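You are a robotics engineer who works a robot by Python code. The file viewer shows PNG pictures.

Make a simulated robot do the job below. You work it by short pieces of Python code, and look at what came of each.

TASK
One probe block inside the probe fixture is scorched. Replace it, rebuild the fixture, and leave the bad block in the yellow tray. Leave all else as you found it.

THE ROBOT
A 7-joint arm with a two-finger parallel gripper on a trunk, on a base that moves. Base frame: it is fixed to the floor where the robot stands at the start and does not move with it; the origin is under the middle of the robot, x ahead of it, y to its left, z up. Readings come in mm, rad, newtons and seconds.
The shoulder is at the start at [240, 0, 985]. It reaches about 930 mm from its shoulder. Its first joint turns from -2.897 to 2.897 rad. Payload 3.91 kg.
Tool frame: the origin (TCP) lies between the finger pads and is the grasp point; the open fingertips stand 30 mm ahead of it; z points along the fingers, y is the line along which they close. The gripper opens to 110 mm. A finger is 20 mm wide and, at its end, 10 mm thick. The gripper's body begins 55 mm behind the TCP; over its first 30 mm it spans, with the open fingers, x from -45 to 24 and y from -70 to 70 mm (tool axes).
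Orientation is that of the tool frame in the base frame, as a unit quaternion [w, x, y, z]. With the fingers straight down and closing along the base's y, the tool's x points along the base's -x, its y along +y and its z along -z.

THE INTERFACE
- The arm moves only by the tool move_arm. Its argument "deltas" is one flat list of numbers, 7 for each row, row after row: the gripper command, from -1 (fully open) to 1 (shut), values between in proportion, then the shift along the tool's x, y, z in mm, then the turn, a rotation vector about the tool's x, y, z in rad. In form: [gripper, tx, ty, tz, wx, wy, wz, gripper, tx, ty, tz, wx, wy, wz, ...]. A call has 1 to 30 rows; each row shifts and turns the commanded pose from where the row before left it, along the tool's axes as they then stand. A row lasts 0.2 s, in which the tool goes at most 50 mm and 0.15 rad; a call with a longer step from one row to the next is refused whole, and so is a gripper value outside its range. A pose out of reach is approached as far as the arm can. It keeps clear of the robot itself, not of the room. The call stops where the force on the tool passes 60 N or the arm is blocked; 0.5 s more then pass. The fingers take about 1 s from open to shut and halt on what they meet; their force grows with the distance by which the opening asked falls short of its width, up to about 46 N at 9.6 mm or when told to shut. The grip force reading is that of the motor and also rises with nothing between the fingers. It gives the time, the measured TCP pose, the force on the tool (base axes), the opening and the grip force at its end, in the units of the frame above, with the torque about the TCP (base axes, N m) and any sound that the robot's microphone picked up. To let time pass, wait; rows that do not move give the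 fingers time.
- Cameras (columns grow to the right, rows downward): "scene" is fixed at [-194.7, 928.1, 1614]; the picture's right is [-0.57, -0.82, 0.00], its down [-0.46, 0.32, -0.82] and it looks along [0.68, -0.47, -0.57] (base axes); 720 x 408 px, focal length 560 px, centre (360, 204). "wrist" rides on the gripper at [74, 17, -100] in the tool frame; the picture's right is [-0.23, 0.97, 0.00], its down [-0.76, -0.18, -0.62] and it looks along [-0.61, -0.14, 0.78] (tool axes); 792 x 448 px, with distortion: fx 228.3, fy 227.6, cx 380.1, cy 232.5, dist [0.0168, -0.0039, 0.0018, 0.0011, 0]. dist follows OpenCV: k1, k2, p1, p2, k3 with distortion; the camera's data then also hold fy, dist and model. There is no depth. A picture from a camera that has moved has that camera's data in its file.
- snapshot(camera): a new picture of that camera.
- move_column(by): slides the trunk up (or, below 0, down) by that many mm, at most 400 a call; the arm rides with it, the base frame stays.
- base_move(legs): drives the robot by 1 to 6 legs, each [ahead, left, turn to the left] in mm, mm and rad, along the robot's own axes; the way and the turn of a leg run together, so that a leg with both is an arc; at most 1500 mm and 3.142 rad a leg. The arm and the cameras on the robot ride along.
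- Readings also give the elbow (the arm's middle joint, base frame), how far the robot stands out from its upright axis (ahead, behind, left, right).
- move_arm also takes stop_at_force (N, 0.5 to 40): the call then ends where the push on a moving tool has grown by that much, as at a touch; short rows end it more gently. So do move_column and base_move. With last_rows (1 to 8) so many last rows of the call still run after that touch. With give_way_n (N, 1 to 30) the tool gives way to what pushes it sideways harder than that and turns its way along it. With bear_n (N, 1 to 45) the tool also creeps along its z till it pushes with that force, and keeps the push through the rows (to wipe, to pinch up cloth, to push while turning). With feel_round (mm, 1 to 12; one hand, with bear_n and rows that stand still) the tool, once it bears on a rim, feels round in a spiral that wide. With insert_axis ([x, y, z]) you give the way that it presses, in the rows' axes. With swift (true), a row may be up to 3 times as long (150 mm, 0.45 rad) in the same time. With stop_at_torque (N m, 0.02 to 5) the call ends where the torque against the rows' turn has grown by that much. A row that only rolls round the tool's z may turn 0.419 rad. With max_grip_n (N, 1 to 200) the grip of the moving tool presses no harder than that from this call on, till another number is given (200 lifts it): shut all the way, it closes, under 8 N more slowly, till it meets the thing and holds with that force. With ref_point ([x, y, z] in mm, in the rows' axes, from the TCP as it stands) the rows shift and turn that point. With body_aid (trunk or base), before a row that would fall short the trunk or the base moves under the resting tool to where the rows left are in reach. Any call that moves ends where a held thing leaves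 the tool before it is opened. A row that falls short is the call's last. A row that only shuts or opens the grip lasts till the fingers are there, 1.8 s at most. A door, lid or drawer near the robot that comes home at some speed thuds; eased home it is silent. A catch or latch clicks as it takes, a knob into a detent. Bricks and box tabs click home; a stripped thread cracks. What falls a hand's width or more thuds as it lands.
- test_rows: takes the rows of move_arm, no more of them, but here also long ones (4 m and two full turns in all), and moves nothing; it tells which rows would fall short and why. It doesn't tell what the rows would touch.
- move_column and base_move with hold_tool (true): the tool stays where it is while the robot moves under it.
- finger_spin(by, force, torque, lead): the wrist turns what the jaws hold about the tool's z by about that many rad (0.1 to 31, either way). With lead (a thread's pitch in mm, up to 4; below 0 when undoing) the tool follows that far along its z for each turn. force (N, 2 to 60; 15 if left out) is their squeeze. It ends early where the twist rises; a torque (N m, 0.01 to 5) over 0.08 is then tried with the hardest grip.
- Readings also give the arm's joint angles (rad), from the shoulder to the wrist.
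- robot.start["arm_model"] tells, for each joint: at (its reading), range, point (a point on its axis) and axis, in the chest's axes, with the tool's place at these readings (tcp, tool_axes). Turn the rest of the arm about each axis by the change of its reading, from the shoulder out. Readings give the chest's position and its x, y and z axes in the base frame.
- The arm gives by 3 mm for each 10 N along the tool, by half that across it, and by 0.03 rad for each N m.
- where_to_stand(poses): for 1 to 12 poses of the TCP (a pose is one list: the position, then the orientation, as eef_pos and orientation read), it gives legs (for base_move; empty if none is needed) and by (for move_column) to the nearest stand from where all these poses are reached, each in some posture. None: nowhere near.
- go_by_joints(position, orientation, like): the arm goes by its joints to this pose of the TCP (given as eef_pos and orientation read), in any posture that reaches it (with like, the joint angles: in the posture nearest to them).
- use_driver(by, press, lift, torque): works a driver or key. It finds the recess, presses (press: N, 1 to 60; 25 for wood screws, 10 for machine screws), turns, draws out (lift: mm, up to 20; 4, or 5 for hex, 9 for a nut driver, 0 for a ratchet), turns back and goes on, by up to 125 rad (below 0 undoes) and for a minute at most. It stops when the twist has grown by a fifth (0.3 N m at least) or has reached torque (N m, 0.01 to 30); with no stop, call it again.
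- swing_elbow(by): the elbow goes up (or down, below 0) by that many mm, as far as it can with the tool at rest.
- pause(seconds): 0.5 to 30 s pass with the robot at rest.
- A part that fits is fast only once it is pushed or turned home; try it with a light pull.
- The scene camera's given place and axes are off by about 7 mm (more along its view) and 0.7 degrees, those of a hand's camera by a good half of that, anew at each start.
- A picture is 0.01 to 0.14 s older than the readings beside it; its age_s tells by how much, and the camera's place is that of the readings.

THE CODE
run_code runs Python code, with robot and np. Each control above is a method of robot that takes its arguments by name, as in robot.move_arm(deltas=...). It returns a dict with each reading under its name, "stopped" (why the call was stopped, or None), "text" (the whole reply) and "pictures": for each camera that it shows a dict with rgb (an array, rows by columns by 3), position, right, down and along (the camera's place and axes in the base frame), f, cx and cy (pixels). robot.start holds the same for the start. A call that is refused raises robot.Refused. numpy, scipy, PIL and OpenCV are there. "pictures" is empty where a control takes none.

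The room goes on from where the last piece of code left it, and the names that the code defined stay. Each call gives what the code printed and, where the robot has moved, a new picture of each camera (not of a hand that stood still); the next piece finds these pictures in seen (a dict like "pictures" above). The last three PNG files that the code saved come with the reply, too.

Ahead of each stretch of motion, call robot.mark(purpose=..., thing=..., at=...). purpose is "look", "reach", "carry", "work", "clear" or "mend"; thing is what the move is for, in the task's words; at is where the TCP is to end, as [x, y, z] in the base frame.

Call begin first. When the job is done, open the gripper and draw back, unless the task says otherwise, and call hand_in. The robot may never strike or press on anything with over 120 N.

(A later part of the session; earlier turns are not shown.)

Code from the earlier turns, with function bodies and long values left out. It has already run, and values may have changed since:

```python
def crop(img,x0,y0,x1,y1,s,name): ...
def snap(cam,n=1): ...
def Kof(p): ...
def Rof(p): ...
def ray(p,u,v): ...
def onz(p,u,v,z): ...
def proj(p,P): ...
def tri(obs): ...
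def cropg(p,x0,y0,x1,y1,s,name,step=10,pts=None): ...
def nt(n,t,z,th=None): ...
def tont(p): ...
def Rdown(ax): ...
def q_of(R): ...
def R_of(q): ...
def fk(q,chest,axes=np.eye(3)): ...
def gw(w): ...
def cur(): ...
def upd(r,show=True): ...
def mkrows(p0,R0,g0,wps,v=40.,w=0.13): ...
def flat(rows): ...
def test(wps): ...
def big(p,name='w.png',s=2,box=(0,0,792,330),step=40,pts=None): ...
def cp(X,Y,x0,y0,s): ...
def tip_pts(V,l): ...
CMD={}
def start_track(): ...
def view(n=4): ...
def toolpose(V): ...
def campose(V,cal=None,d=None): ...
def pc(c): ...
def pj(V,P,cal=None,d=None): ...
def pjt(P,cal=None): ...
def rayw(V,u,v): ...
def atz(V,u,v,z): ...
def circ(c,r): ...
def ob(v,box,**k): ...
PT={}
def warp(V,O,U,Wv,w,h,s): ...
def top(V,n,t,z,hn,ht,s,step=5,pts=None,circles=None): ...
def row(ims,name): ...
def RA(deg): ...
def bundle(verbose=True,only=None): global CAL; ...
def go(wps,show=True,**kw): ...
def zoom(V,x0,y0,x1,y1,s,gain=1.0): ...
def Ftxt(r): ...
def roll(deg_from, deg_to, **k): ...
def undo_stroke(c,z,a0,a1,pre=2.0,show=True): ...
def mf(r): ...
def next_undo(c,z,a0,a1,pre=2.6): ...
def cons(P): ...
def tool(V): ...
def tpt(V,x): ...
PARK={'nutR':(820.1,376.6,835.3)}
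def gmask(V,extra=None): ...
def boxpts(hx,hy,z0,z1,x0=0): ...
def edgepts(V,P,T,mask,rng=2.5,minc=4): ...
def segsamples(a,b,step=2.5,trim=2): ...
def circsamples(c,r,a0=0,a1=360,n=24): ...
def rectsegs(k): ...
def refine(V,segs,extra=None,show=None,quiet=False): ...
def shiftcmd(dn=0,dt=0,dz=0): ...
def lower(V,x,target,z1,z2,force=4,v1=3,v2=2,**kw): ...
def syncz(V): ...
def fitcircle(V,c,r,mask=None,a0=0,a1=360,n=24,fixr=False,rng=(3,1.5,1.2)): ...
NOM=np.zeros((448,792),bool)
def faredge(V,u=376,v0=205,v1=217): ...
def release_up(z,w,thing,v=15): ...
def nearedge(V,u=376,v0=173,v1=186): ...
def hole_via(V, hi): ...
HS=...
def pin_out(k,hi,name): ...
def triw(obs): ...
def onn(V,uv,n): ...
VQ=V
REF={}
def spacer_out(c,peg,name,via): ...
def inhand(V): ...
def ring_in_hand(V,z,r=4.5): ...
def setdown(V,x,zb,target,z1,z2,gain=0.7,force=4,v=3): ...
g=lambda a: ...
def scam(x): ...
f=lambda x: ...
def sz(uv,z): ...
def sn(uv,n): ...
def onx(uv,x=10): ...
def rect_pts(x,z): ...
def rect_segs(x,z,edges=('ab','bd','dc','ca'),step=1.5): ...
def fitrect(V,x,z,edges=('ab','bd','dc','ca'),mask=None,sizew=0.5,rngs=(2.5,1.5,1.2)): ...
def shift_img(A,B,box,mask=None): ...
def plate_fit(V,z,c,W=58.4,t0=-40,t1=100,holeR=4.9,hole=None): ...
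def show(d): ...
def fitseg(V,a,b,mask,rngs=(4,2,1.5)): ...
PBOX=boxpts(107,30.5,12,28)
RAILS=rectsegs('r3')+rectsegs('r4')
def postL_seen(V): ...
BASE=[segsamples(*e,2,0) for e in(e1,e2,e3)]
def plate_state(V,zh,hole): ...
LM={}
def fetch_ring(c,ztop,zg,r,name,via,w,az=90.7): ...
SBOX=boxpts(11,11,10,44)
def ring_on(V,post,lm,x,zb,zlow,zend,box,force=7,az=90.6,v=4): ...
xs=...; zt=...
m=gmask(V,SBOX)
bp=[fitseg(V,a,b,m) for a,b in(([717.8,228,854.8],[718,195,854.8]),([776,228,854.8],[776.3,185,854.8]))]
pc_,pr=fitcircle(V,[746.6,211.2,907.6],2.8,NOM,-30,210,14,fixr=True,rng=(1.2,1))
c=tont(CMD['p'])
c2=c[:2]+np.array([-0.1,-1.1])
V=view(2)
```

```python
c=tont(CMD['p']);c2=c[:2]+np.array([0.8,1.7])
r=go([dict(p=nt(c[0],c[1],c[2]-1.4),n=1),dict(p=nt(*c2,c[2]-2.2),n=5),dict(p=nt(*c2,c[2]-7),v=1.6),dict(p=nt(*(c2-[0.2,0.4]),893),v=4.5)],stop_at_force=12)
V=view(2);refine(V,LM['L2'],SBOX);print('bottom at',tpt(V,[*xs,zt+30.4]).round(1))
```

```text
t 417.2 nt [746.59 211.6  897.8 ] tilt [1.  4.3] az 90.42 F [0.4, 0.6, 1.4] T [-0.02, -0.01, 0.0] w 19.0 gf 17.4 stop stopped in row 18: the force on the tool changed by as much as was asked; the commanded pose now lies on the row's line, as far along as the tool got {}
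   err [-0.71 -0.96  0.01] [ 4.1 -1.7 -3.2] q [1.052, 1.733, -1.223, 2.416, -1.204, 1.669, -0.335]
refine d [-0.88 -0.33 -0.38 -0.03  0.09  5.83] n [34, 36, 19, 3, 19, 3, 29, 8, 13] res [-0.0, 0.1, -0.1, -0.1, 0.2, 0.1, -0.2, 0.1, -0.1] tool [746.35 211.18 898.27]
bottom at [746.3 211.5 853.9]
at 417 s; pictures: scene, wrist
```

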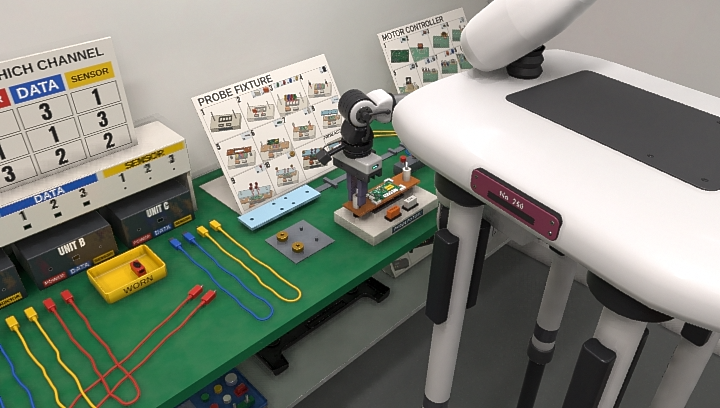

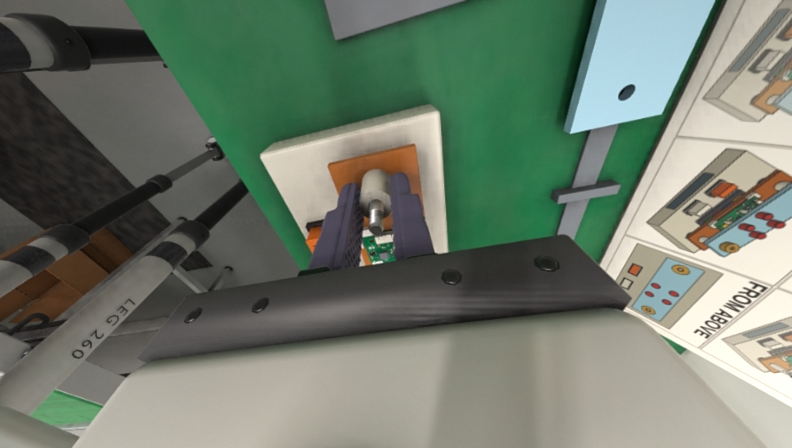

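```python
syncz(V);shiftcmd(-0.3,-0.5,0)
release_up(946,33,'left spacer',v=22)
P=PARK['blue']
robot.mark(purpose='reach',thing='blue top plate',at=list(nt(*P)))
go([dict(p=nt(790,240,945),v=40,g=gw(66)),dict(p=nt(895,298,905),R=RA(90.5),v=42),dict(p=nt(918.5,P[1],880),v=20),dict(p=nt(918.5,P[1],856),v=12)])
V=view();f=plate_fit(V,817.9,P[:2],t0=20);show(f);print(tool(V)[0])
d=np.array([f['n'],f['hole'][1]-85.1])-tool(V)[0][:2];print(d);assert np.abs(d).max()<3
c=tont(CMD['p'])[:2]+0.6*d;zc=tont(CMD['p'])[2]-tool(V)[0][2]
r=go([dict(p=nt(*c,838.3+0.6*zc),v=6)],stop_at_force=5);assert not r['stopped']
r=go([dict(g=1)],max_grip_n=30)
V=view();print(tool(V)[0]);ZH=tool(V)[0][2]-817.9
IH=plate_fit(inhand(V),-ZH,[0,0],t0=-50);show(IH)
show(plate_fit(inhand(REF['blueP']),-20.0,[0,0],t0=-50))
```

```text
t 421.0 nt [918.56 308.11 856.5 ] tilt [1.  4.3] az 90.58 F [-0.3, -0.8, -0.3] T [0.0, -0.02, 0.0] w 66.2 gf 0.0 stop None {}
   err [0.06 0.22 0.5 ] [ 4.1 -1.7  1.4] q [0.564, 1.745, -1.501, 1.859, -1.384, 1.585, -0.443]
{'n': np.float64(918.38), 'W': np.float64(58.65), 'yaw': np.float64(0.0042), 'taper': np.float64(-0.0009), 'hole': array([918.  , 394.16, 817.9 ]), 'r': np.float64(4.7)}
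[917.66357288 307.55813786 855.91837524]
[0.72130812 1.50284813]
t 422.1 nt [917.04 308.77 838.4 ] tilt [1.  4.3] az 90.58 F [1.0, 0.6, -0.3] T [-0.02, 0.02, -0.03] w 66.2 gf 0.1 stop None {}
   err [-1.89 -0.03  0.05] [ 4.1 -1.7  1.4] q [0.56, 1.724, -1.532, 1.869, -1.414, 1.56, -0.435]
t 423.0 nt [917.04 308.77 838.4 ] tilt [2.3 5.9] az 90.58 F [0.7, -0.2, -0.4] T [-0.02, -0.01, -0.02] w 57.4 gf 26.7 stop None {}
   err [-1.89 -0.03  0.05] [ 5.4 -3.3  1.4] q [0.56, 1.724, -1.532, 1.869, -1.415, 1.559, -0.435]
   >> {'mean force: [0.21, -0.02, 0.0]'}
[916.64439496 308.93625906 838.31075773]
{'n': np.float64(-0.25), 'W': np.float64(59.08), 'yaw': np.float64(-0.0042), 'taper': np.float64(-0.0026), 'hole': array([  0.1 ,  84.37, -20.41]), 'r': np.float64(4.76)}
{'n': np.float64(-0.14), 'W': np.float64(58.73), 'yaw': np.float64(0.0037), 'taper': np.float64(-0.0012), 'hole': array([ -0.47,  85.33, -20.  ]), 'r': np.float64(4.78)}
at 423 s; pictures: scene, wrist
```

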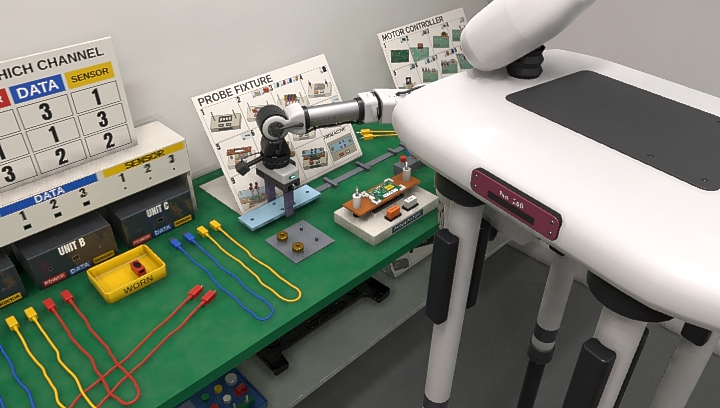

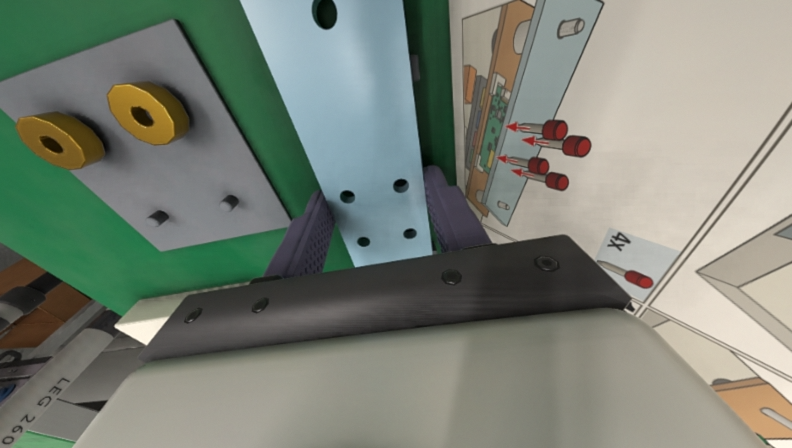

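```python
ZH=19.3;IH=plate_fit(inhand(V),-ZH,[0,0],t0=-50);show(IH)
shiftcmd(-0.8,0,0)
c=tont(CMD['p'])[:2]
robot.mark(purpose='carry',thing='blue top plate onto the posts',at=list(nt(747.2,127.9,912)))
go([dict(p=nt(*c,865),v=14),dict(p=nt(900,290,920),v=32),dict(p=nt(830,215,954),v=37),dict(p=nt(757,137,954),v=36),dict(p=nt(747.2,127.9,948),R=RA(90.6),v=10),dict(p=nt(747.2,127.9,937.5),v=5)])
V=view()
IH2=plate_fit(inhand(V),-ZH,[0,0],t0=-50);show(IH2)
d,yaw=plate_state(V,ZH+1.5,IH['hole'])
U=REF['blue1'];plate_state(U,20.5,[-0.4,85.1])
row([top(W_,746.5,211,907.6,9,8,30,step=2,circles=[(*postL_seen(W_)[:2],3.3)]) for W_ in(U,V)],'a.png')
print(tpt(V,[IH['hole'][1]-170.7,IH['n']+IH['yaw']*86,ZH+7.5]))
```

```text
{'n': np.float64(-0.07), 'W': np.float64(58.53), 'yaw': np.float64(-0.0041), 'taper': np.float64(-0.0026), 'hole': array([  0.27,  84.22, -19.3 ]), 'r': np.float64(4.72)}
t 426.4 nt [748.6  127.65 936.3 ] tilt [1.  4.3] az 90.58 F [-1.3, -0.4, -0.8] T [0.01, 0.02, 0.0] w 57.4 gf 26.9 stop None {}
   err [ 1.4  -0.25 -1.2 ] [ 4.1 -1.7 -0.4] q [1.325, 1.822, -1.159, 2.334, -1.105, 1.676, -0.658]
{'n': np.float64(-0.1), 'W': np.float64(58.29), 'yaw': np.float64(-0.0032), 'taper': np.float64(-0.0025), 'hole': array([  0.27,  84.2 , -19.3 ]), 'r': np.float64(4.72)}
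refine d [ 0.29  0.49 -0.01 -0.08 -0.2   0.02] n [19, 3, 19, 3, 19, 3, 19, 3, 43, 52, 4] res [-0.1, 0.0, 0.0, -0.0, 0.1, 0.0, 0.1, 0.1, -0.1, 0.1, -0.0] tool [748.74 127.76 936.74]
post seen [745.19 212.05 907.6 ] hole [748.1  212.05 910.17] d [-2.9 -0. ] yaw 0.0116 tilt [2.3 2.7]
refine d [ 0.26  0.46 -0.06  0.06 -0.12 -0.77] n [19, 3, 19, 3, 19, 3, 19, 3, 43, 52, 4] res [-0.0, -0.1, 0.0, -0.0, 0.0, 0.1, 0.1, 0.0, -0.1, 0.0, -0.1] tool [747.75 127.69 938.7 ]
post seen [747.2  211.94 907.6 ] hole [747.23 212.8  912.26] d [-0.03 -0.87] yaw 0.0017 tilt [1.  0.6]
[749.38229401  41.34946161 909.71432825]
at 426 s; pictures: scene, wrist, a.png
```

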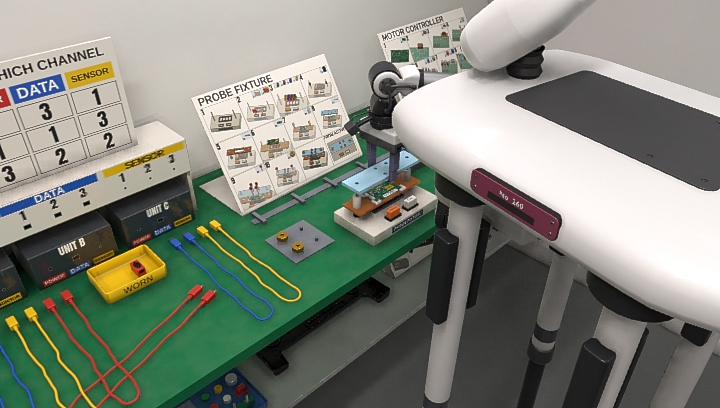

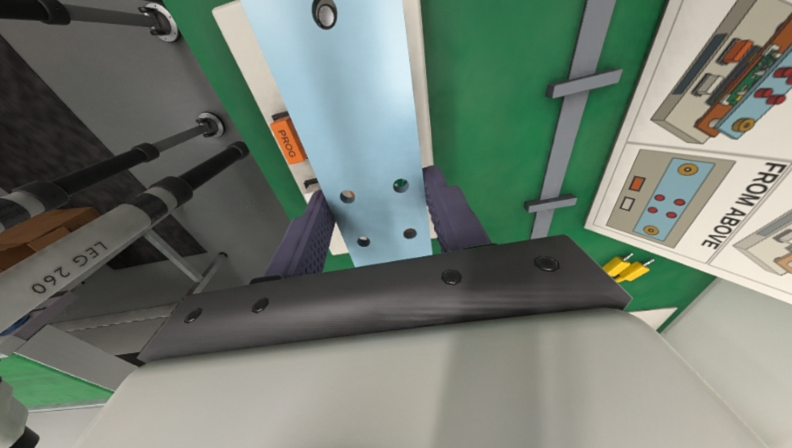

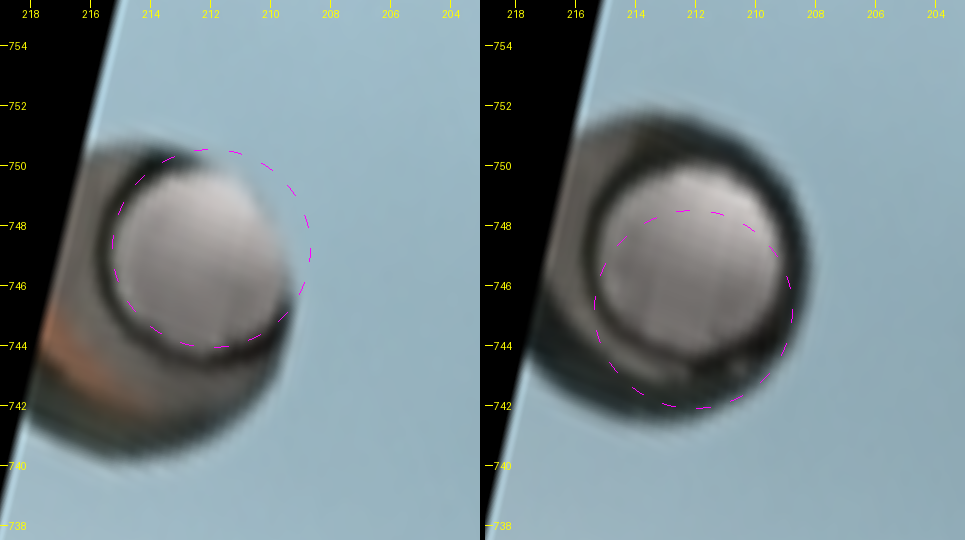

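```python
c=tont(CMD['p'])[:2]+np.array([-1.2,0.2])
go([dict(p=nt(*c,936),n=2)])
V=view(2);refine(V,RAILS+BASE,PBOX);d=np.array([746.8,212.2])-tpt(V,[84.2,0.27,ZH+7.5])[:2];print(d)
assert np.abs(d).max()<1.4
c=c+0.7*d
r=go([dict(p=nt(*c,928),v=2.5),dict(p=nt(*c,906),v=3)],stop_at_force=7)
V=view();refine(V,RAILS+BASE,PBOX);big(V);print(tool(V)[0][2]-ZH)
```

```text
t 427.1 nt [747.12 128.5  936.1 ] tilt [1.  4.3] az 90.58 F [-0.6, -0.3, -1.2] T [0.0, -0.03, 0.01] w 57.4 gf 26.3 stop None {}
   err [1.12 0.4  0.1 ] [ 4.1 -1.7 -0.4] q [1.328, 1.82, -1.159, 2.34, -1.105, 1.674, -0.656]
refine d [ 0.17  0.06 -0.42 -0.17 -0.16  0.99] n [19, 3, 19, 3, 19, 3, 19, 3, 43, 52, 4] res [-0.1, 0.0, 0.0, -0.0, 0.1, -0.1, 0.0, 0.2, -0.1, 0.1, 0.1] tool [746.81 128.15 935.78]
[ 0.65423735 -0.22361405]
t 429.5 nt [747.47 127.53 919.7 ] tilt [1.  4.3] az 90.58 F [1.0, 0.3, -0.8] T [0.01, 0.0, 0.0] w 57.4 gf 26.8 stop stopped in row 9: the force on the tool changed by as much as was asked; the commanded pose now lies on the row's line, as far along as the tool got {}
   err [ 1.01 -0.41  0.  ] [ 4.1 -1.7 -0.4] q [1.33, 1.803, -1.197, 2.36, -1.143, 1.655, -0.653]
refine d [ 0.29  0.17 -0.15 -0.35 -0.76  0.39] n [19, 3, 19, 3, 19, 3, 19, 3, 43, 48] res [-0.1, 0.0, 0.1, -0.0, 0.1, -0.1, 0.0, 0.2, -0.1, 0.1] tool [747.42 127.33 920.1 ]
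900.7960108774151
at 430 s; pictures: scene, wrist, w.png
```

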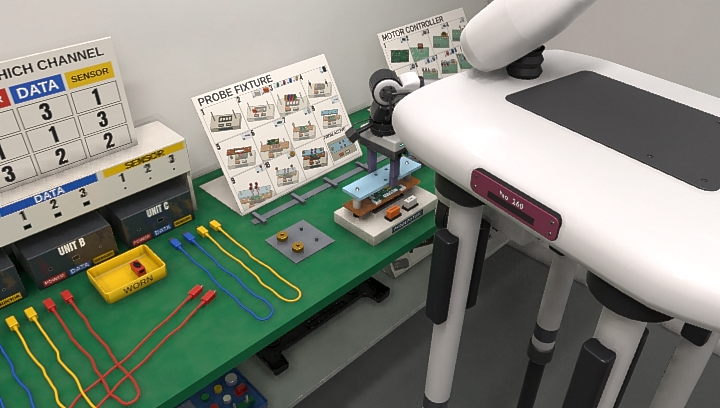

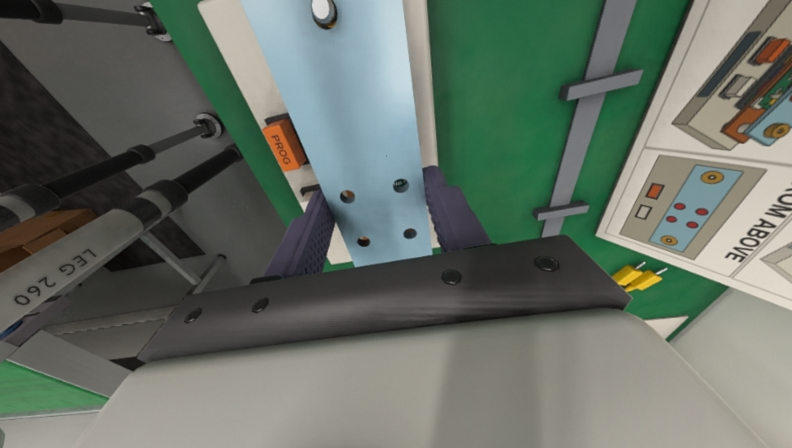

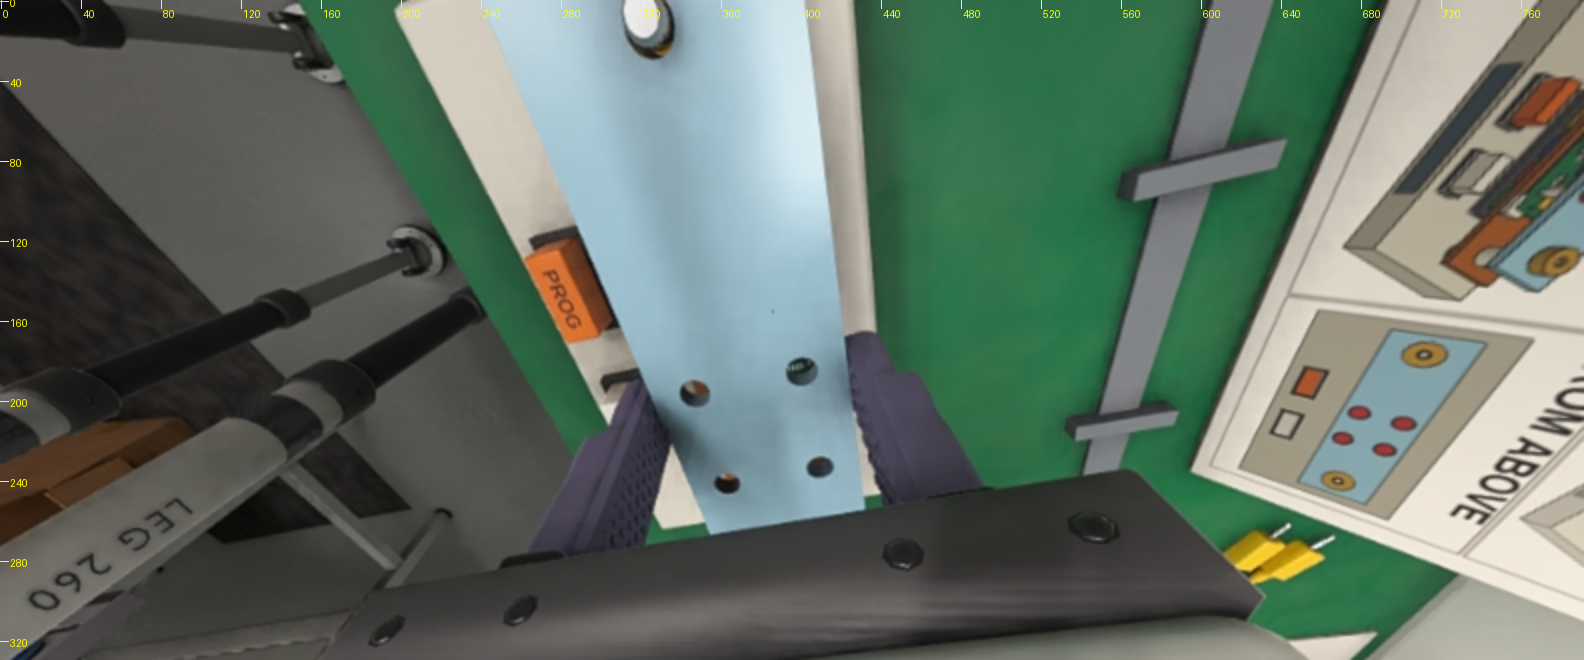

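```python
hl=tpt(V,[84.2,0.27,ZH+7.5]);hr=tpt(V,[84.2-170.7,-0.4,ZH+7.5]);print(hl,hr)
f=plate_fit(inhand(V),-ZH,[0,0],t0=-50);show(f)
row([top(V,746.5,211,907.6,9,8,30,step=2,circles=[(746.8,212.2,3)]),top(V,746.5,211,900.8,9,8,30,step=2,circles=[(hl[0],hl[1],4.72)]),top(V,746.5,211,893.3,9,8,30,step=2,circles=[(746.8,212.2,4)])],'a.png')
for k in('blue0',):
    U=REF[k];refine(U,RAILS+BASE,PBOX);f=plate_fit(U,892.7,[747.3,127],t0=-50);show(f)
refine(VQ,RAILS+BASE,None);show(plate_fit(VQ,892.7,[747.3,127],t0=-50));show(plate_fit(V,900.8,[747.3,127],t0=-50))
```

```text
[746.79825769 211.62466857 893.58769771] [748.05779102  40.92902418 892.99654286]
{'n': np.float64(-0.09), 'W': np.float64(58.25), 'yaw': np.float64(-0.0035), 'taper': np.float64(-0.0013), 'hole': array([  0.33,  84.18, -19.3 ]), 'r': np.float64(4.74)}
refine d [-0.35  0.    0.21 -0.02  0.02 -0.02] n [19, 3, 19, 3, 19, 3, 19, 3, 43, 46] res [-0.1, -0.0, 0.0, 0.0, 0.1, 0.1, 0.1, 0.0, 0.1, 0.0] tool [746.84 126.78 911.94]
{'n': np.float64(746.91), 'W': np.float64(58.06), 'yaw': np.float64(0.0069), 'taper': np.float64(0.0002), 'hole': array([746.31, 212.19, 892.7 ]), 'r': np.float64(5.0)}
refine d [-0.22  0.88 -0.08  0.    0.04  0.  ] n [19, 3, 19, 3, 19, 3, 19, 3, 43, 52, 4] res [-0.0, 0.0, 0.0, -0.0, 0.1, 0.0, 0.1, 0.1, -0.1, 0.1, -0.1] tool [748.16 128.18 933.22]
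{'n': np.float64(747.94), 'W': np.float64(58.16), 'yaw': np.float64(0.0069), 'taper': np.float64(0.0007), 'hole': array([747.15, 212.4 , 892.7 ]), 'r': np.float64(4.97)}
{'n': np.float64(747.4), 'W': np.float64(58.22), 'yaw': np.float64(0.0083), 'taper': np.float64(0.0005), 'hole': array([746.79, 211.63, 900.8 ]), 'r': np.float64(4.76)}
at 430 s; pictures: a.png
```

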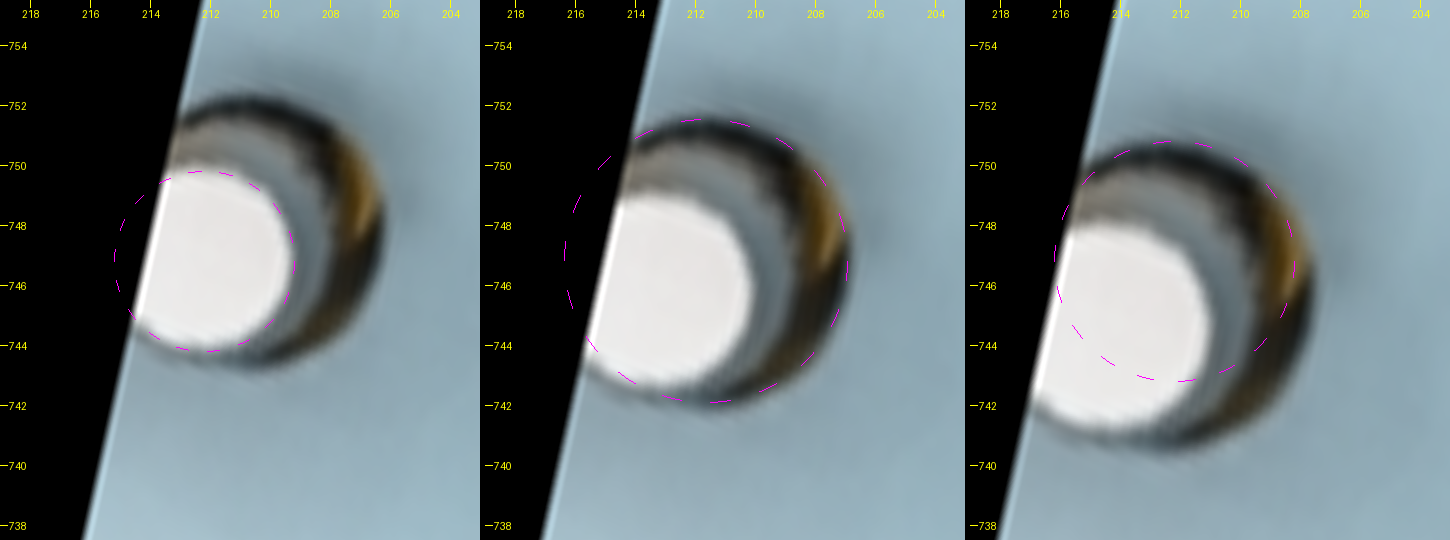

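```python
c=tont(CMD['p']);c2=c[:2]+np.array([0.0,1.3])
r=go([dict(p=nt(c[0],c[1]+0.3,c[2]-0.8),n=1),dict(p=nt(*c2,c[2]-1.8),n=4),dict(p=nt(*c2,c[2]-5),v=1.6),dict(p=nt(*(c2-[0,0.3]),906),v=2.5)],stop_at_force=12)
V=view();refine(V,RAILS+BASE,PBOX);print(tool(V)[0][2]-ZH);show(plate_fit(V,tool(V)[0][2]-ZH,[747.3,127],t0=-50))
```

```text
t 432.4 nt [747.73 128.5  911.6 ] tilt [2.6 3.1] az 90.58 F [0.5, -1.1, -0.1] T [-0.01, -0.05, 0.03] w 57.4 gf 26.2 stop stopped in row 11: the force on the tool changed by as much as was asked; the commanded pose now lies on the row's line, as far along as the tool got {}
   err [ 1.27 -0.63  0.02] [ 2.6 -3.  -0.4] q [1.326, 1.796, -1.216, 2.37, -1.162, 1.642, -0.646]
refine d [ 0.08  0.94  0.05 -0.29 -0.49  1.66] n [19, 3, 19, 3, 19, 3, 19, 3, 43, 46] res [-0.1, -0.0, 0.1, -0.0, 0.1, -0.1, 0.0, 0.2, -0.0, 0.1] tool [747.54 128.72 911.89]
892.5882749746701
{'n': np.float64(747.57), 'W': np.float64(58.25), 'yaw': np.float64(0.0094), 'taper': np.float64(0.0), 'hole': array([746.56, 213.36, 892.59]), 'r': np.float64(5.16)}
at 432 s; pictures: scene, wrist
```

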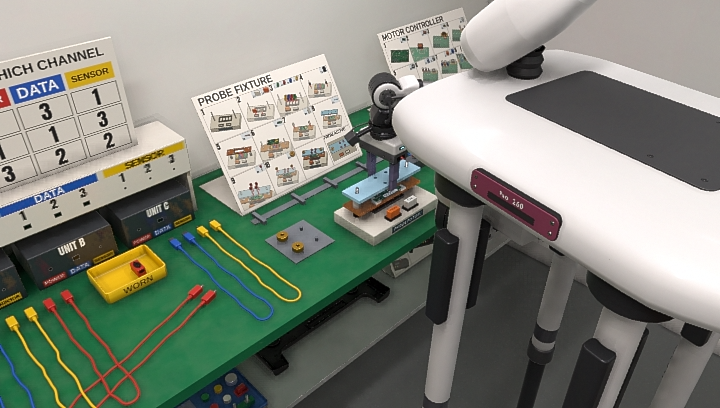

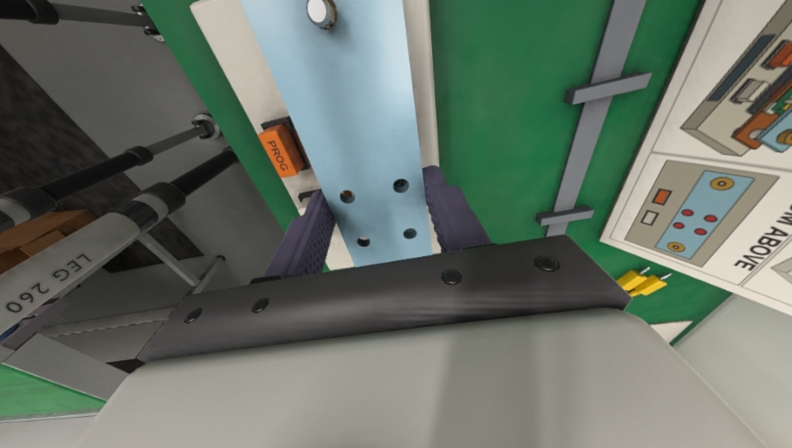

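```python
PH={}
for k in 'ABCD':
    PH[k],rr=fitcircle(V,[*PT['pin'+k][:2],892.6],4.6,NOM);print(k,PH[k].round(1),round(rr,2))
syncz(V);shiftcmd(0.6,-0.3,0)
def apex(V):
    col=V['rgb'][160:176,375:379].astype(float).mean(1);g=np.diff(col[:,0]);j=int(np.argmax(g))
    w=np.clip(g[max(j-1,0):j+2],0,None);return 160.5+(w@np.arange(max(j-1,0),max(j-1,0)+len(w)))/w.sum()
def pin_fetch(hi,k,name):
    h=HS[hi];P=PH[k];c=tont(CMD['p'])
    robot.mark(purpose='reach',thing=name,at=list(nt(h[0],h[1],868.3)))
    go([dict(p=nt(c[0]+25,c[1]-30,952),v=35,g=gw(26)),dict(p=nt(h[0]-10,h[1]+15,925),v=46),dict(p=nt(h[0],h[1],900),v=18),dict(p=nt(h[0],h[1],887),v=8)],show=False)
    V=view(2);s,_=fitcircle(V,[h[0],h[1],848.3],8.1,NOM,200,340,14,fixr=True,rng=(4,2,1.2));d=s[:2]-tpt(V,[0,0,30])[:2];print('pin seen',s.round(1),'d',d.round(2),'z',tool(V)[0][2].round(1))
    assert np.abs(d).max()<3.5
    c=tont(CMD['p'])[:2]+0.6*d
    r=go([dict(p=nt(*c,868.3),v=7)],stop_at_force=5);assert not r['stopped']
    r=go([dict(g=1)],max_grip_n=20,show=False);assert 13.5<r['width']<16.5
    robot.mark(purpose='carry',thing=name+' into the top plate',at=list(nt(P[0],P[1],924)))
    go([dict(p=nt(*c,905),v=13),dict(p=nt(c[0]-8,c[1]+15,965),v=33),dict(p=nt(P[0]+14,P[1]-22,992),v=45),dict(p=nt(P[0],P[1],986),v=15),dict(p=nt(P[0],P[1],970),v=8)])
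    V=view(3);hc,hr=fitcircle(V,P,4.6,NOM,rng=(3.5,1.5,1.2))
    print('near',round(nearedge(V),2),'apex',round(apex(V),2),'hole',hc.round(1),round(hr,2),'tool tip',tpt(V,[0,0,64]).round(1))
    cropg(V,335,125,425,225,8,'a.png',10,np.r_[pj(V,circ(hc,hr)[::6]),pjt([[0,0,19.5],[0,0,70]])])
    return V,hc
release_up(938,68,'blue top plate',v=14)
V,hc=pin_fetch(0,'D','first red pin')
```

```text
A [731.4 135.4 892.6] 4.37
B [763.6 135.7 892.6] 4.43
C [731.6  99.  892.6] 4.17
D [763.9  99.6 892.6] 4.37
pin seen [833.  -43.1 848.3] d [-0.77  0.3 ] z 885.8
t 437.3 nt [833.91 -42.77 868.  ] tilt [-1.8  4.1] az 90.9 F [-0.2, -1.0, -0.3] T [-0.03, 0.0, -0.01] w 25.6 gf 0.1 stop None {}
   err [ 1.27 -0.36 -0.3 ] [4.3 1.1 5.3] q [1.386, 1.717, -1.436, 1.934, -1.381, 1.642, -1.185]
   >> {'mean force: [0.21, 0.06, -0.11]'}
t 441.4 nt [765.17  99.16 970.6 ] tilt [0. 0.] az 90.9 F [0.1, -0.1, 0.3] T [0.01, -0.01, -0.03] w 14.7 gf 18.2 stop None {}
   err [ 1.28 -0.41  0.6 ] [-0.  -0.   5.3] q [1.37, 1.904, -1.141, 2.217, -1.045, 1.686, -0.798]
near 181.58 apex 169.32 hole [763.9  98.8 892.6] 4.22 tool tip [765.5  99.5 906.3]
at 441 s; pictures: scene, wrist, a.png
```

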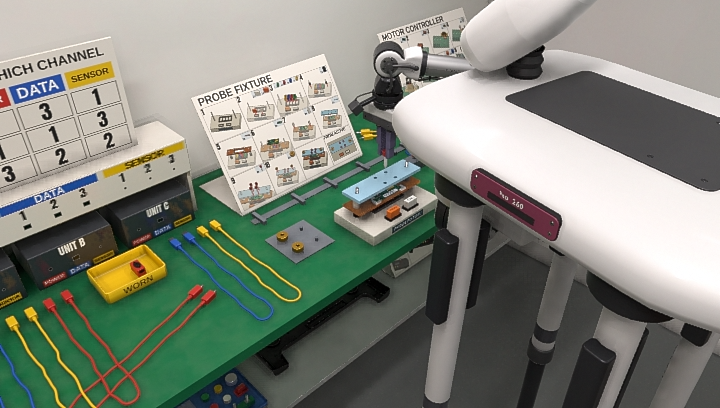

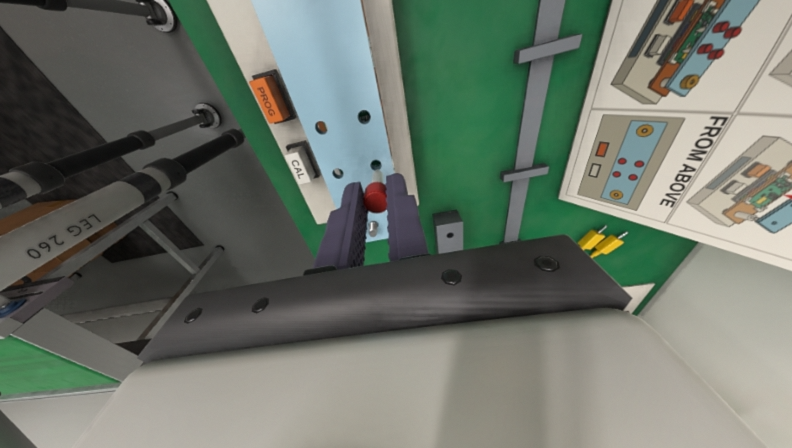

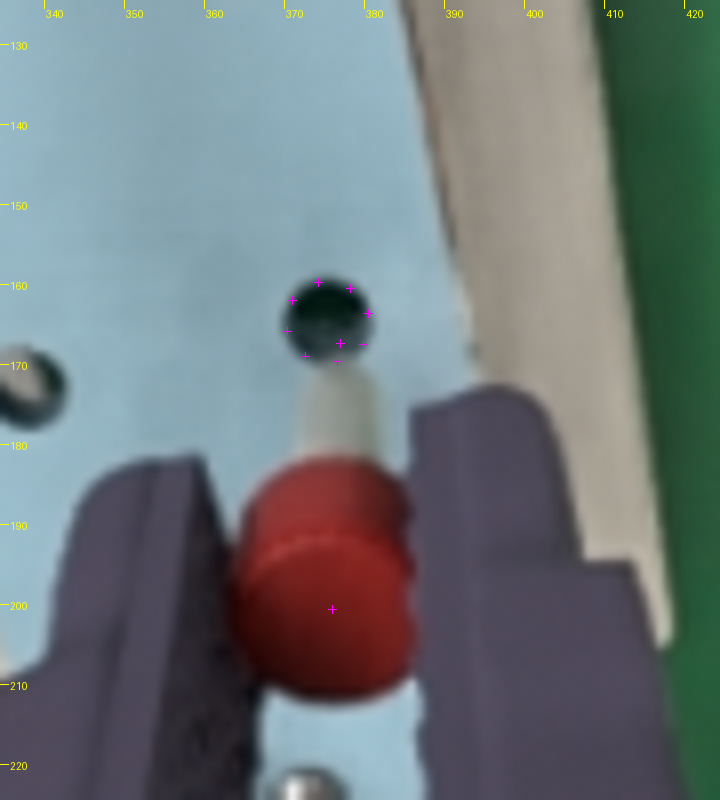

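```python
print(pjt([[8,0,31.5],[7,0,31.5],[-8,0,20]]))
def pin_insert(V,hc):
    x=-(nearedge(V)-179.9)/1.35;xt=-(apex(V)-167.7)/1.13
    x=0.6*x+0.4*float(np.clip(xt,x-1,x+1))
    d=hc[:2]-tpt(V,[0,0,64])[:2];c=tont(CMD['p'])[:2]+0.75*d-np.array([0,x]);print('x',round(x,2),'d',d.round(2))
    r=go([dict(p=nt(*c,961),v=4.5),dict(p=nt(*c,919),v=4.2)],stop_at_force=7)
    V=view(2);refine(V,RAILS+BASE,boxpts(9,9,18,33));return V
V=pin_insert(V,hc);cropg(V,300,120,450,260,6,'a.png',10,pjt([[0,0,19.5]]))
```

```text
[[373.36373053 180.07000407]
 [373.75251637 181.5046242 ]
 [379.14161306 211.10606787]]
x -1.32 d [-1.53 -0.66]
t 444.6 nt [761.63 101.06 923.2 ] tilt [0. 0.] az 90.9 F [1.0, 0.1, 0.6] T [-0.03, -0.02, -0.04] w 14.7 gf 17.7 stop stopped in row 13: the force on the tool changed by as much as was asked; the commanded pose now lies on the row's line, as far along as the tool got {}
   err [-1.11  0.67  0.  ] [-0.  -0.   5.3] q [1.375, 1.854, -1.236, 2.292, -1.14, 1.621, -0.773]
refine d [ 0.67 -0.28  0.15 -0.17 -2.83 -0.07] n [19, 3, 19, 3, 19, 3, 19, 3, 30, 39] res [-0.1, -0.0, -0.1, 0.0, 0.1, 0.1, 0.1, 0.2, 0.0, 0.1] tool [762.3  100.68 923.45]
at 445 s; pictures: scene, wrist, a.png
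```

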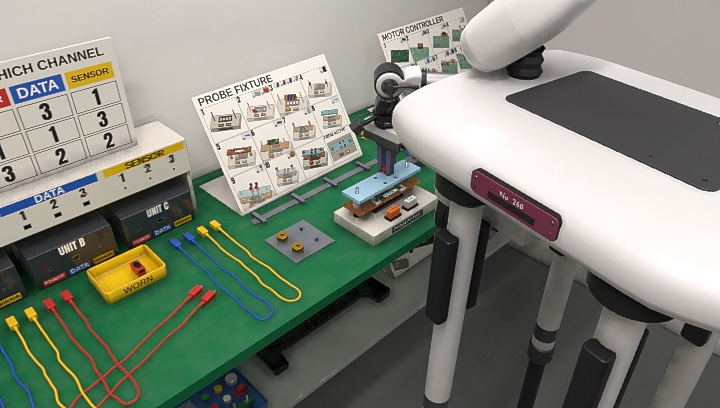

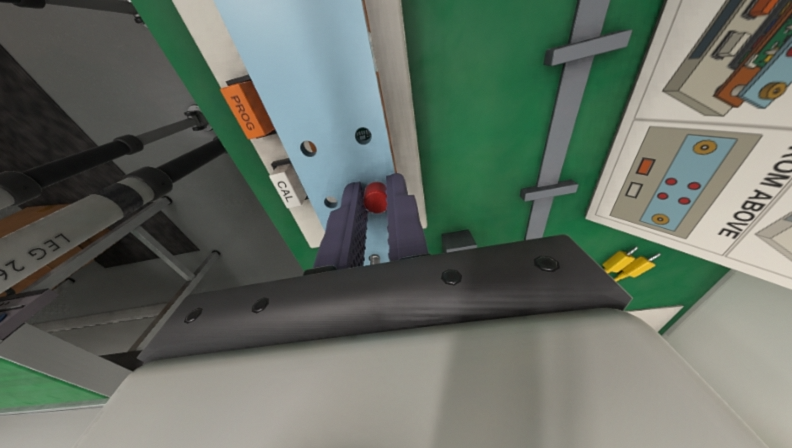

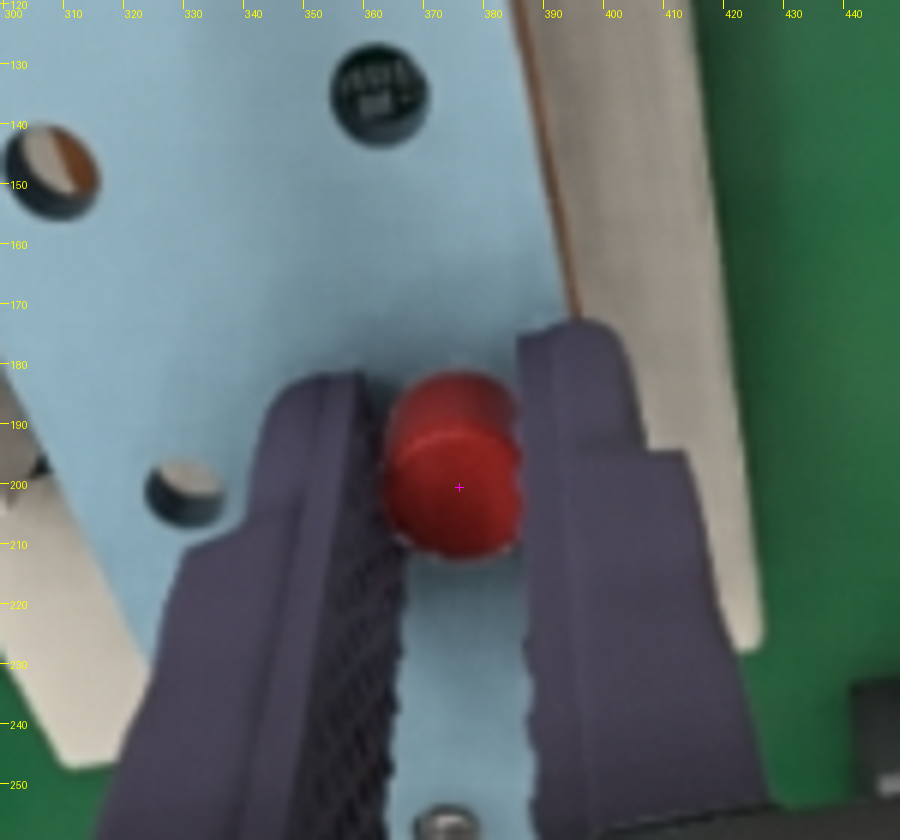

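```python
import inspect
syncz(V); print(tont(CMD['p']))
r=release_up(940,22.5,'red pin')
V,hc=pin_fetch(1,'C','second red pin')
```

```text
[762.74563953 100.39650296 923.44883367]
pin seen [833.4 -87.9 848.3] d [-0.49  0.02] z 887.8
t 449.7 nt [833.05 -86.52 868.9 ] tilt [-0.3  2.8] az 90.9 F [0.0, -0.5, 0.3] T [-0.01, 0.0, -0.03] w 25.9 gf 0.1 stop None {}
   err [-0.05  1.17  0.6 ] [ 2.8 -0.2  5.3] q [1.419, 1.7, -1.436, 1.843, -1.407, 1.663, -1.307]
   >> {'mean force: [0.08, -0.34, -0.1]'}
t 453.9 nt [730.02  99.91 970.3 ] tilt [-0.3  2.8] az 90.9 F [0.3, -0.6, -0.4] T [-0.04, -0.01, -0.05] w 14.7 gf 17.5 stop None {}
   err [-1.59  0.93  0.3 ] [ 2.8 -0.2  5.3] q [1.47, 1.906, -1.086, 2.306, -0.997, 1.676, -0.799]
near 178.71 apex 166.68 hole [731.   99.9 892.6] 4.12 tool tip [730.   99.5 906. ]
at 454 s; pictures: scene, wrist, a.png
```

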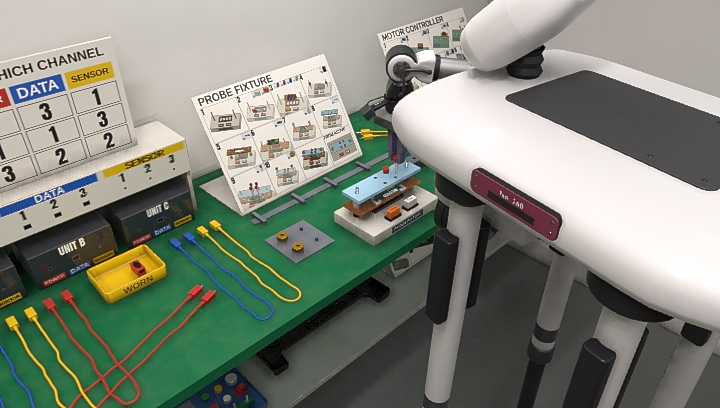

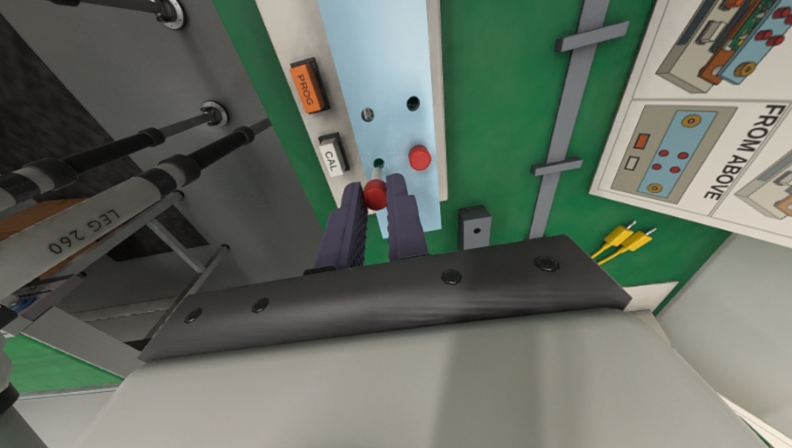

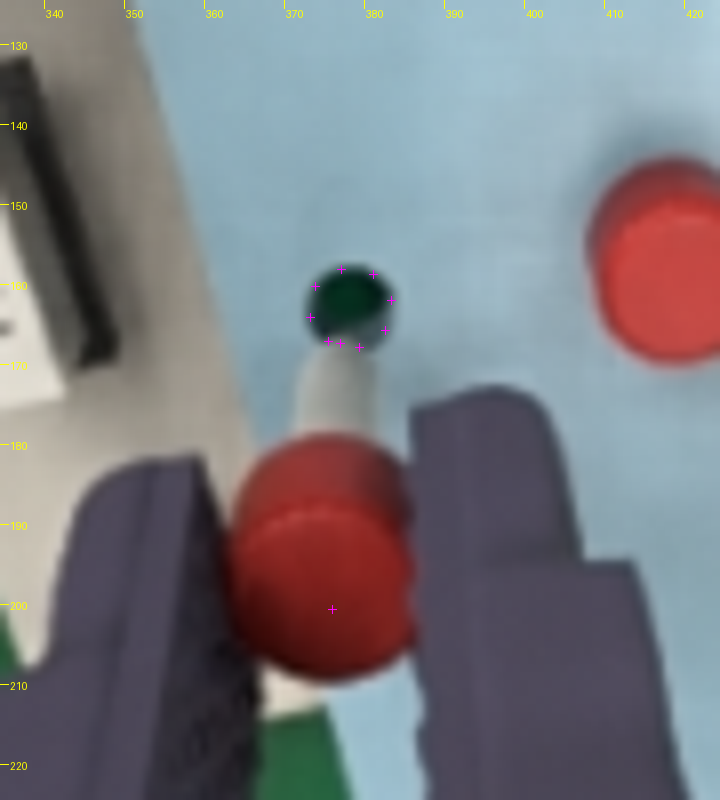

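```python
V=pin_insert(V,hc)
cropg(V,320,120,460,240,6,'a.png',10)
```

```text
x 0.89 d [1.04 0.38]
t 457.2 nt [731.09  99.02 924.1 ] tilt [-0.3  2.8] az 90.9 F [0.3, -0.1, 1.3] T [-0.03, 0.03, 0.01] w 14.7 gf 17.9 stop stopped in row 13: the force on the tool changed by as much as was asked; the commanded pose now lies on the row's line, as far along as the tool got {}
   err [-1.3   0.65  0.  ] [ 2.8 -0.2  5.3] q [1.466, 1.857, -1.196, 2.37, -1.103, 1.611, -0.778]
refine d [ 0.17 -0.13  0.3  -0.24 -0.07  0.13] n [19, 3, 19, 3, 19, 3, 19, 3, 30, 35] res [0.0, 0.1, 0.0, -0.0, 0.1, -0.0, 0.0, 0.2, 0.0, -0.0] tool [731.87  98.61 924.37]
at 457 s; pictures: scene, wrist, a.png
```

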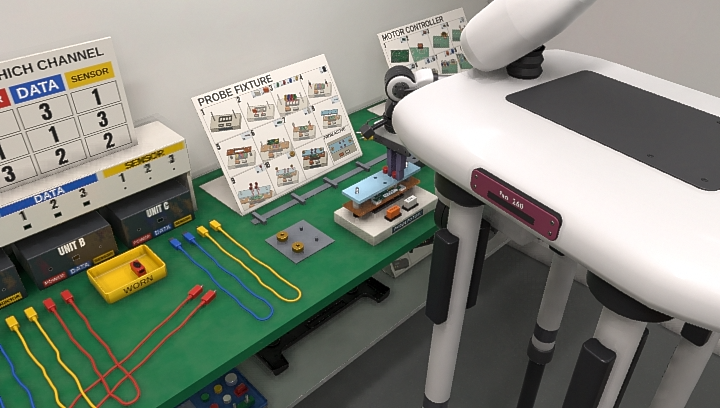

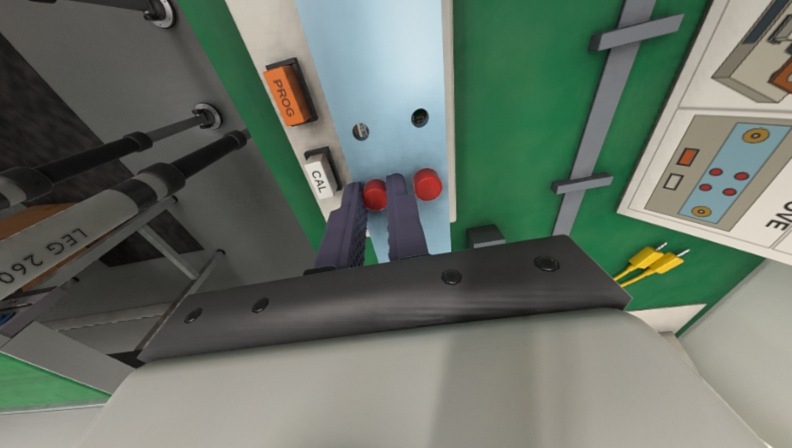

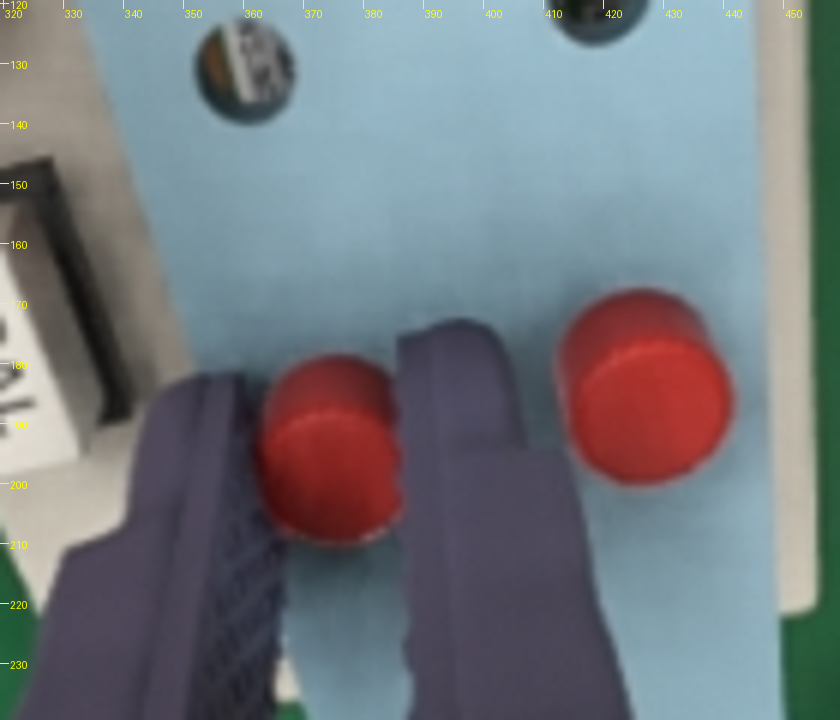

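```python
syncz(V)
r=release_up(940,22.5,'second red pin')
V,hc=pin_fetch(2,'B','third red pin')
```

```text
pin seen [ 833.6 -133.3  848.3] d [ 0.73 -0.81] z 887.4
t 462.1 nt [ 835.47 -133.75  868.9 ] tilt [-0.3  2.8] az 90.9 F [0.2, 0.3, 0.6] T [0.02, -0.01, 0.03] w 25.8 gf 0.1 stop None {}
   err [ 1.34 -0.46  0.6 ] [ 2.8 -0.2  5.3] q [1.428, 1.693, -1.445, 1.726, -1.428, 1.672, -1.435]
   >> {'mean force: [-0.04, 0.02, 0.04]'}
t 466.8 nt [764.   136.15 970.4 ] tilt [-0.3  2.8] az 90.9 F [0.0, -0.5, -0.1] T [0.01, 0.01, 0.0] w 14.9 gf 18.2 stop None {}
   err [0.38 0.49 0.4 ] [ 2.8 -0.2  5.3] q [1.285, 1.904, -1.124, 2.246, -1.03, 1.682, -0.679]
near 178.52 apex 166.35 hole [763.6 136.  892.6] 4.2 tool tip [763.5 137.  906.6]
at 467 s; pictures: scene, wrist, a.png
```

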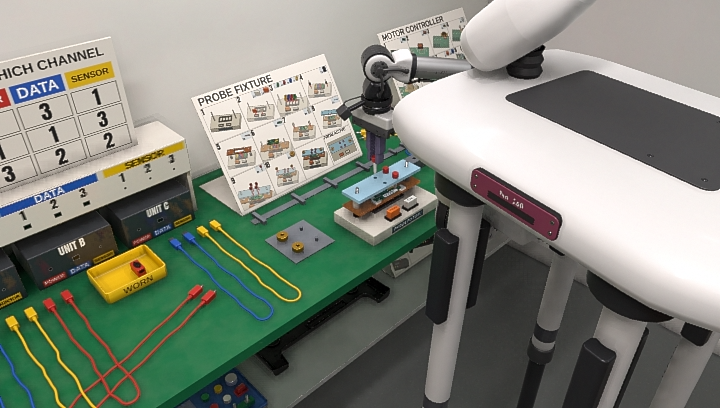

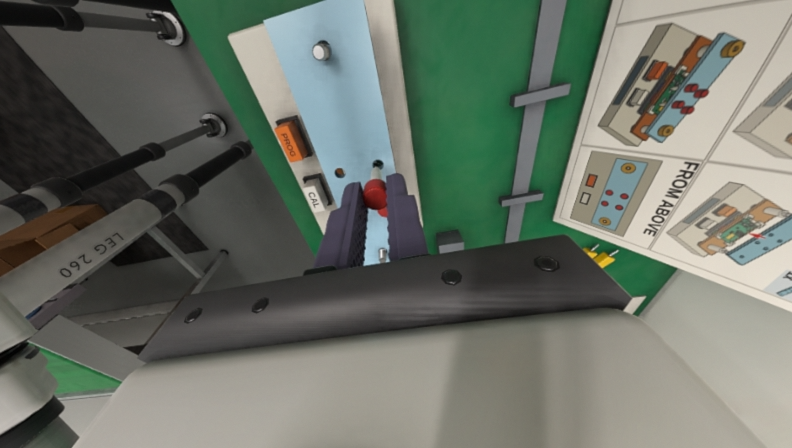

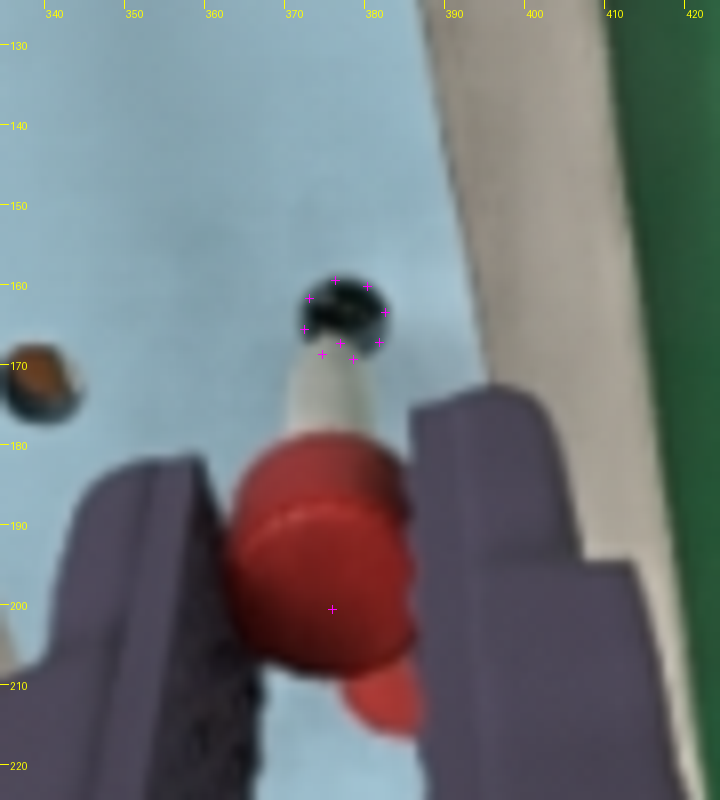

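```python
V=pin_insert(V,hc)
cropg(V,320,120,460,240,6,'a.png',10)
```

```text
x 1.09 d [ 0.11 -0.92]
t 470.1 nt [764.61 133.72 924.7 ] tilt [-0.3  2.8] az 90.9 F [0.0, 0.0, 1.0] T [0.0, 0.05, -0.01] w 14.9 gf 17.6 stop stopped in row 13: the force on the tool changed by as much as was asked; the commanded pose now lies on the row's line, as far along as the tool got {}
   err [ 0.91 -0.16  0.  ] [ 2.8 -0.2  5.3] q [1.29, 1.852, -1.225, 2.311, -1.131, 1.621, -0.667]
refine d [-0.11  0.12 -0.05 -0.43 -1.19  0.14] n [19, 3, 19, 3, 19, 3, 19, 3, 34, 56, 4] res [-0.1, 0.0, 0.0, -0.0, 0.1, -0.1, -0.0, 0.2, -0.2, 0.3, -0.0] tool [764.09 133.36 924.47]
at 470 s; pictures: scene, wrist, a.png
```

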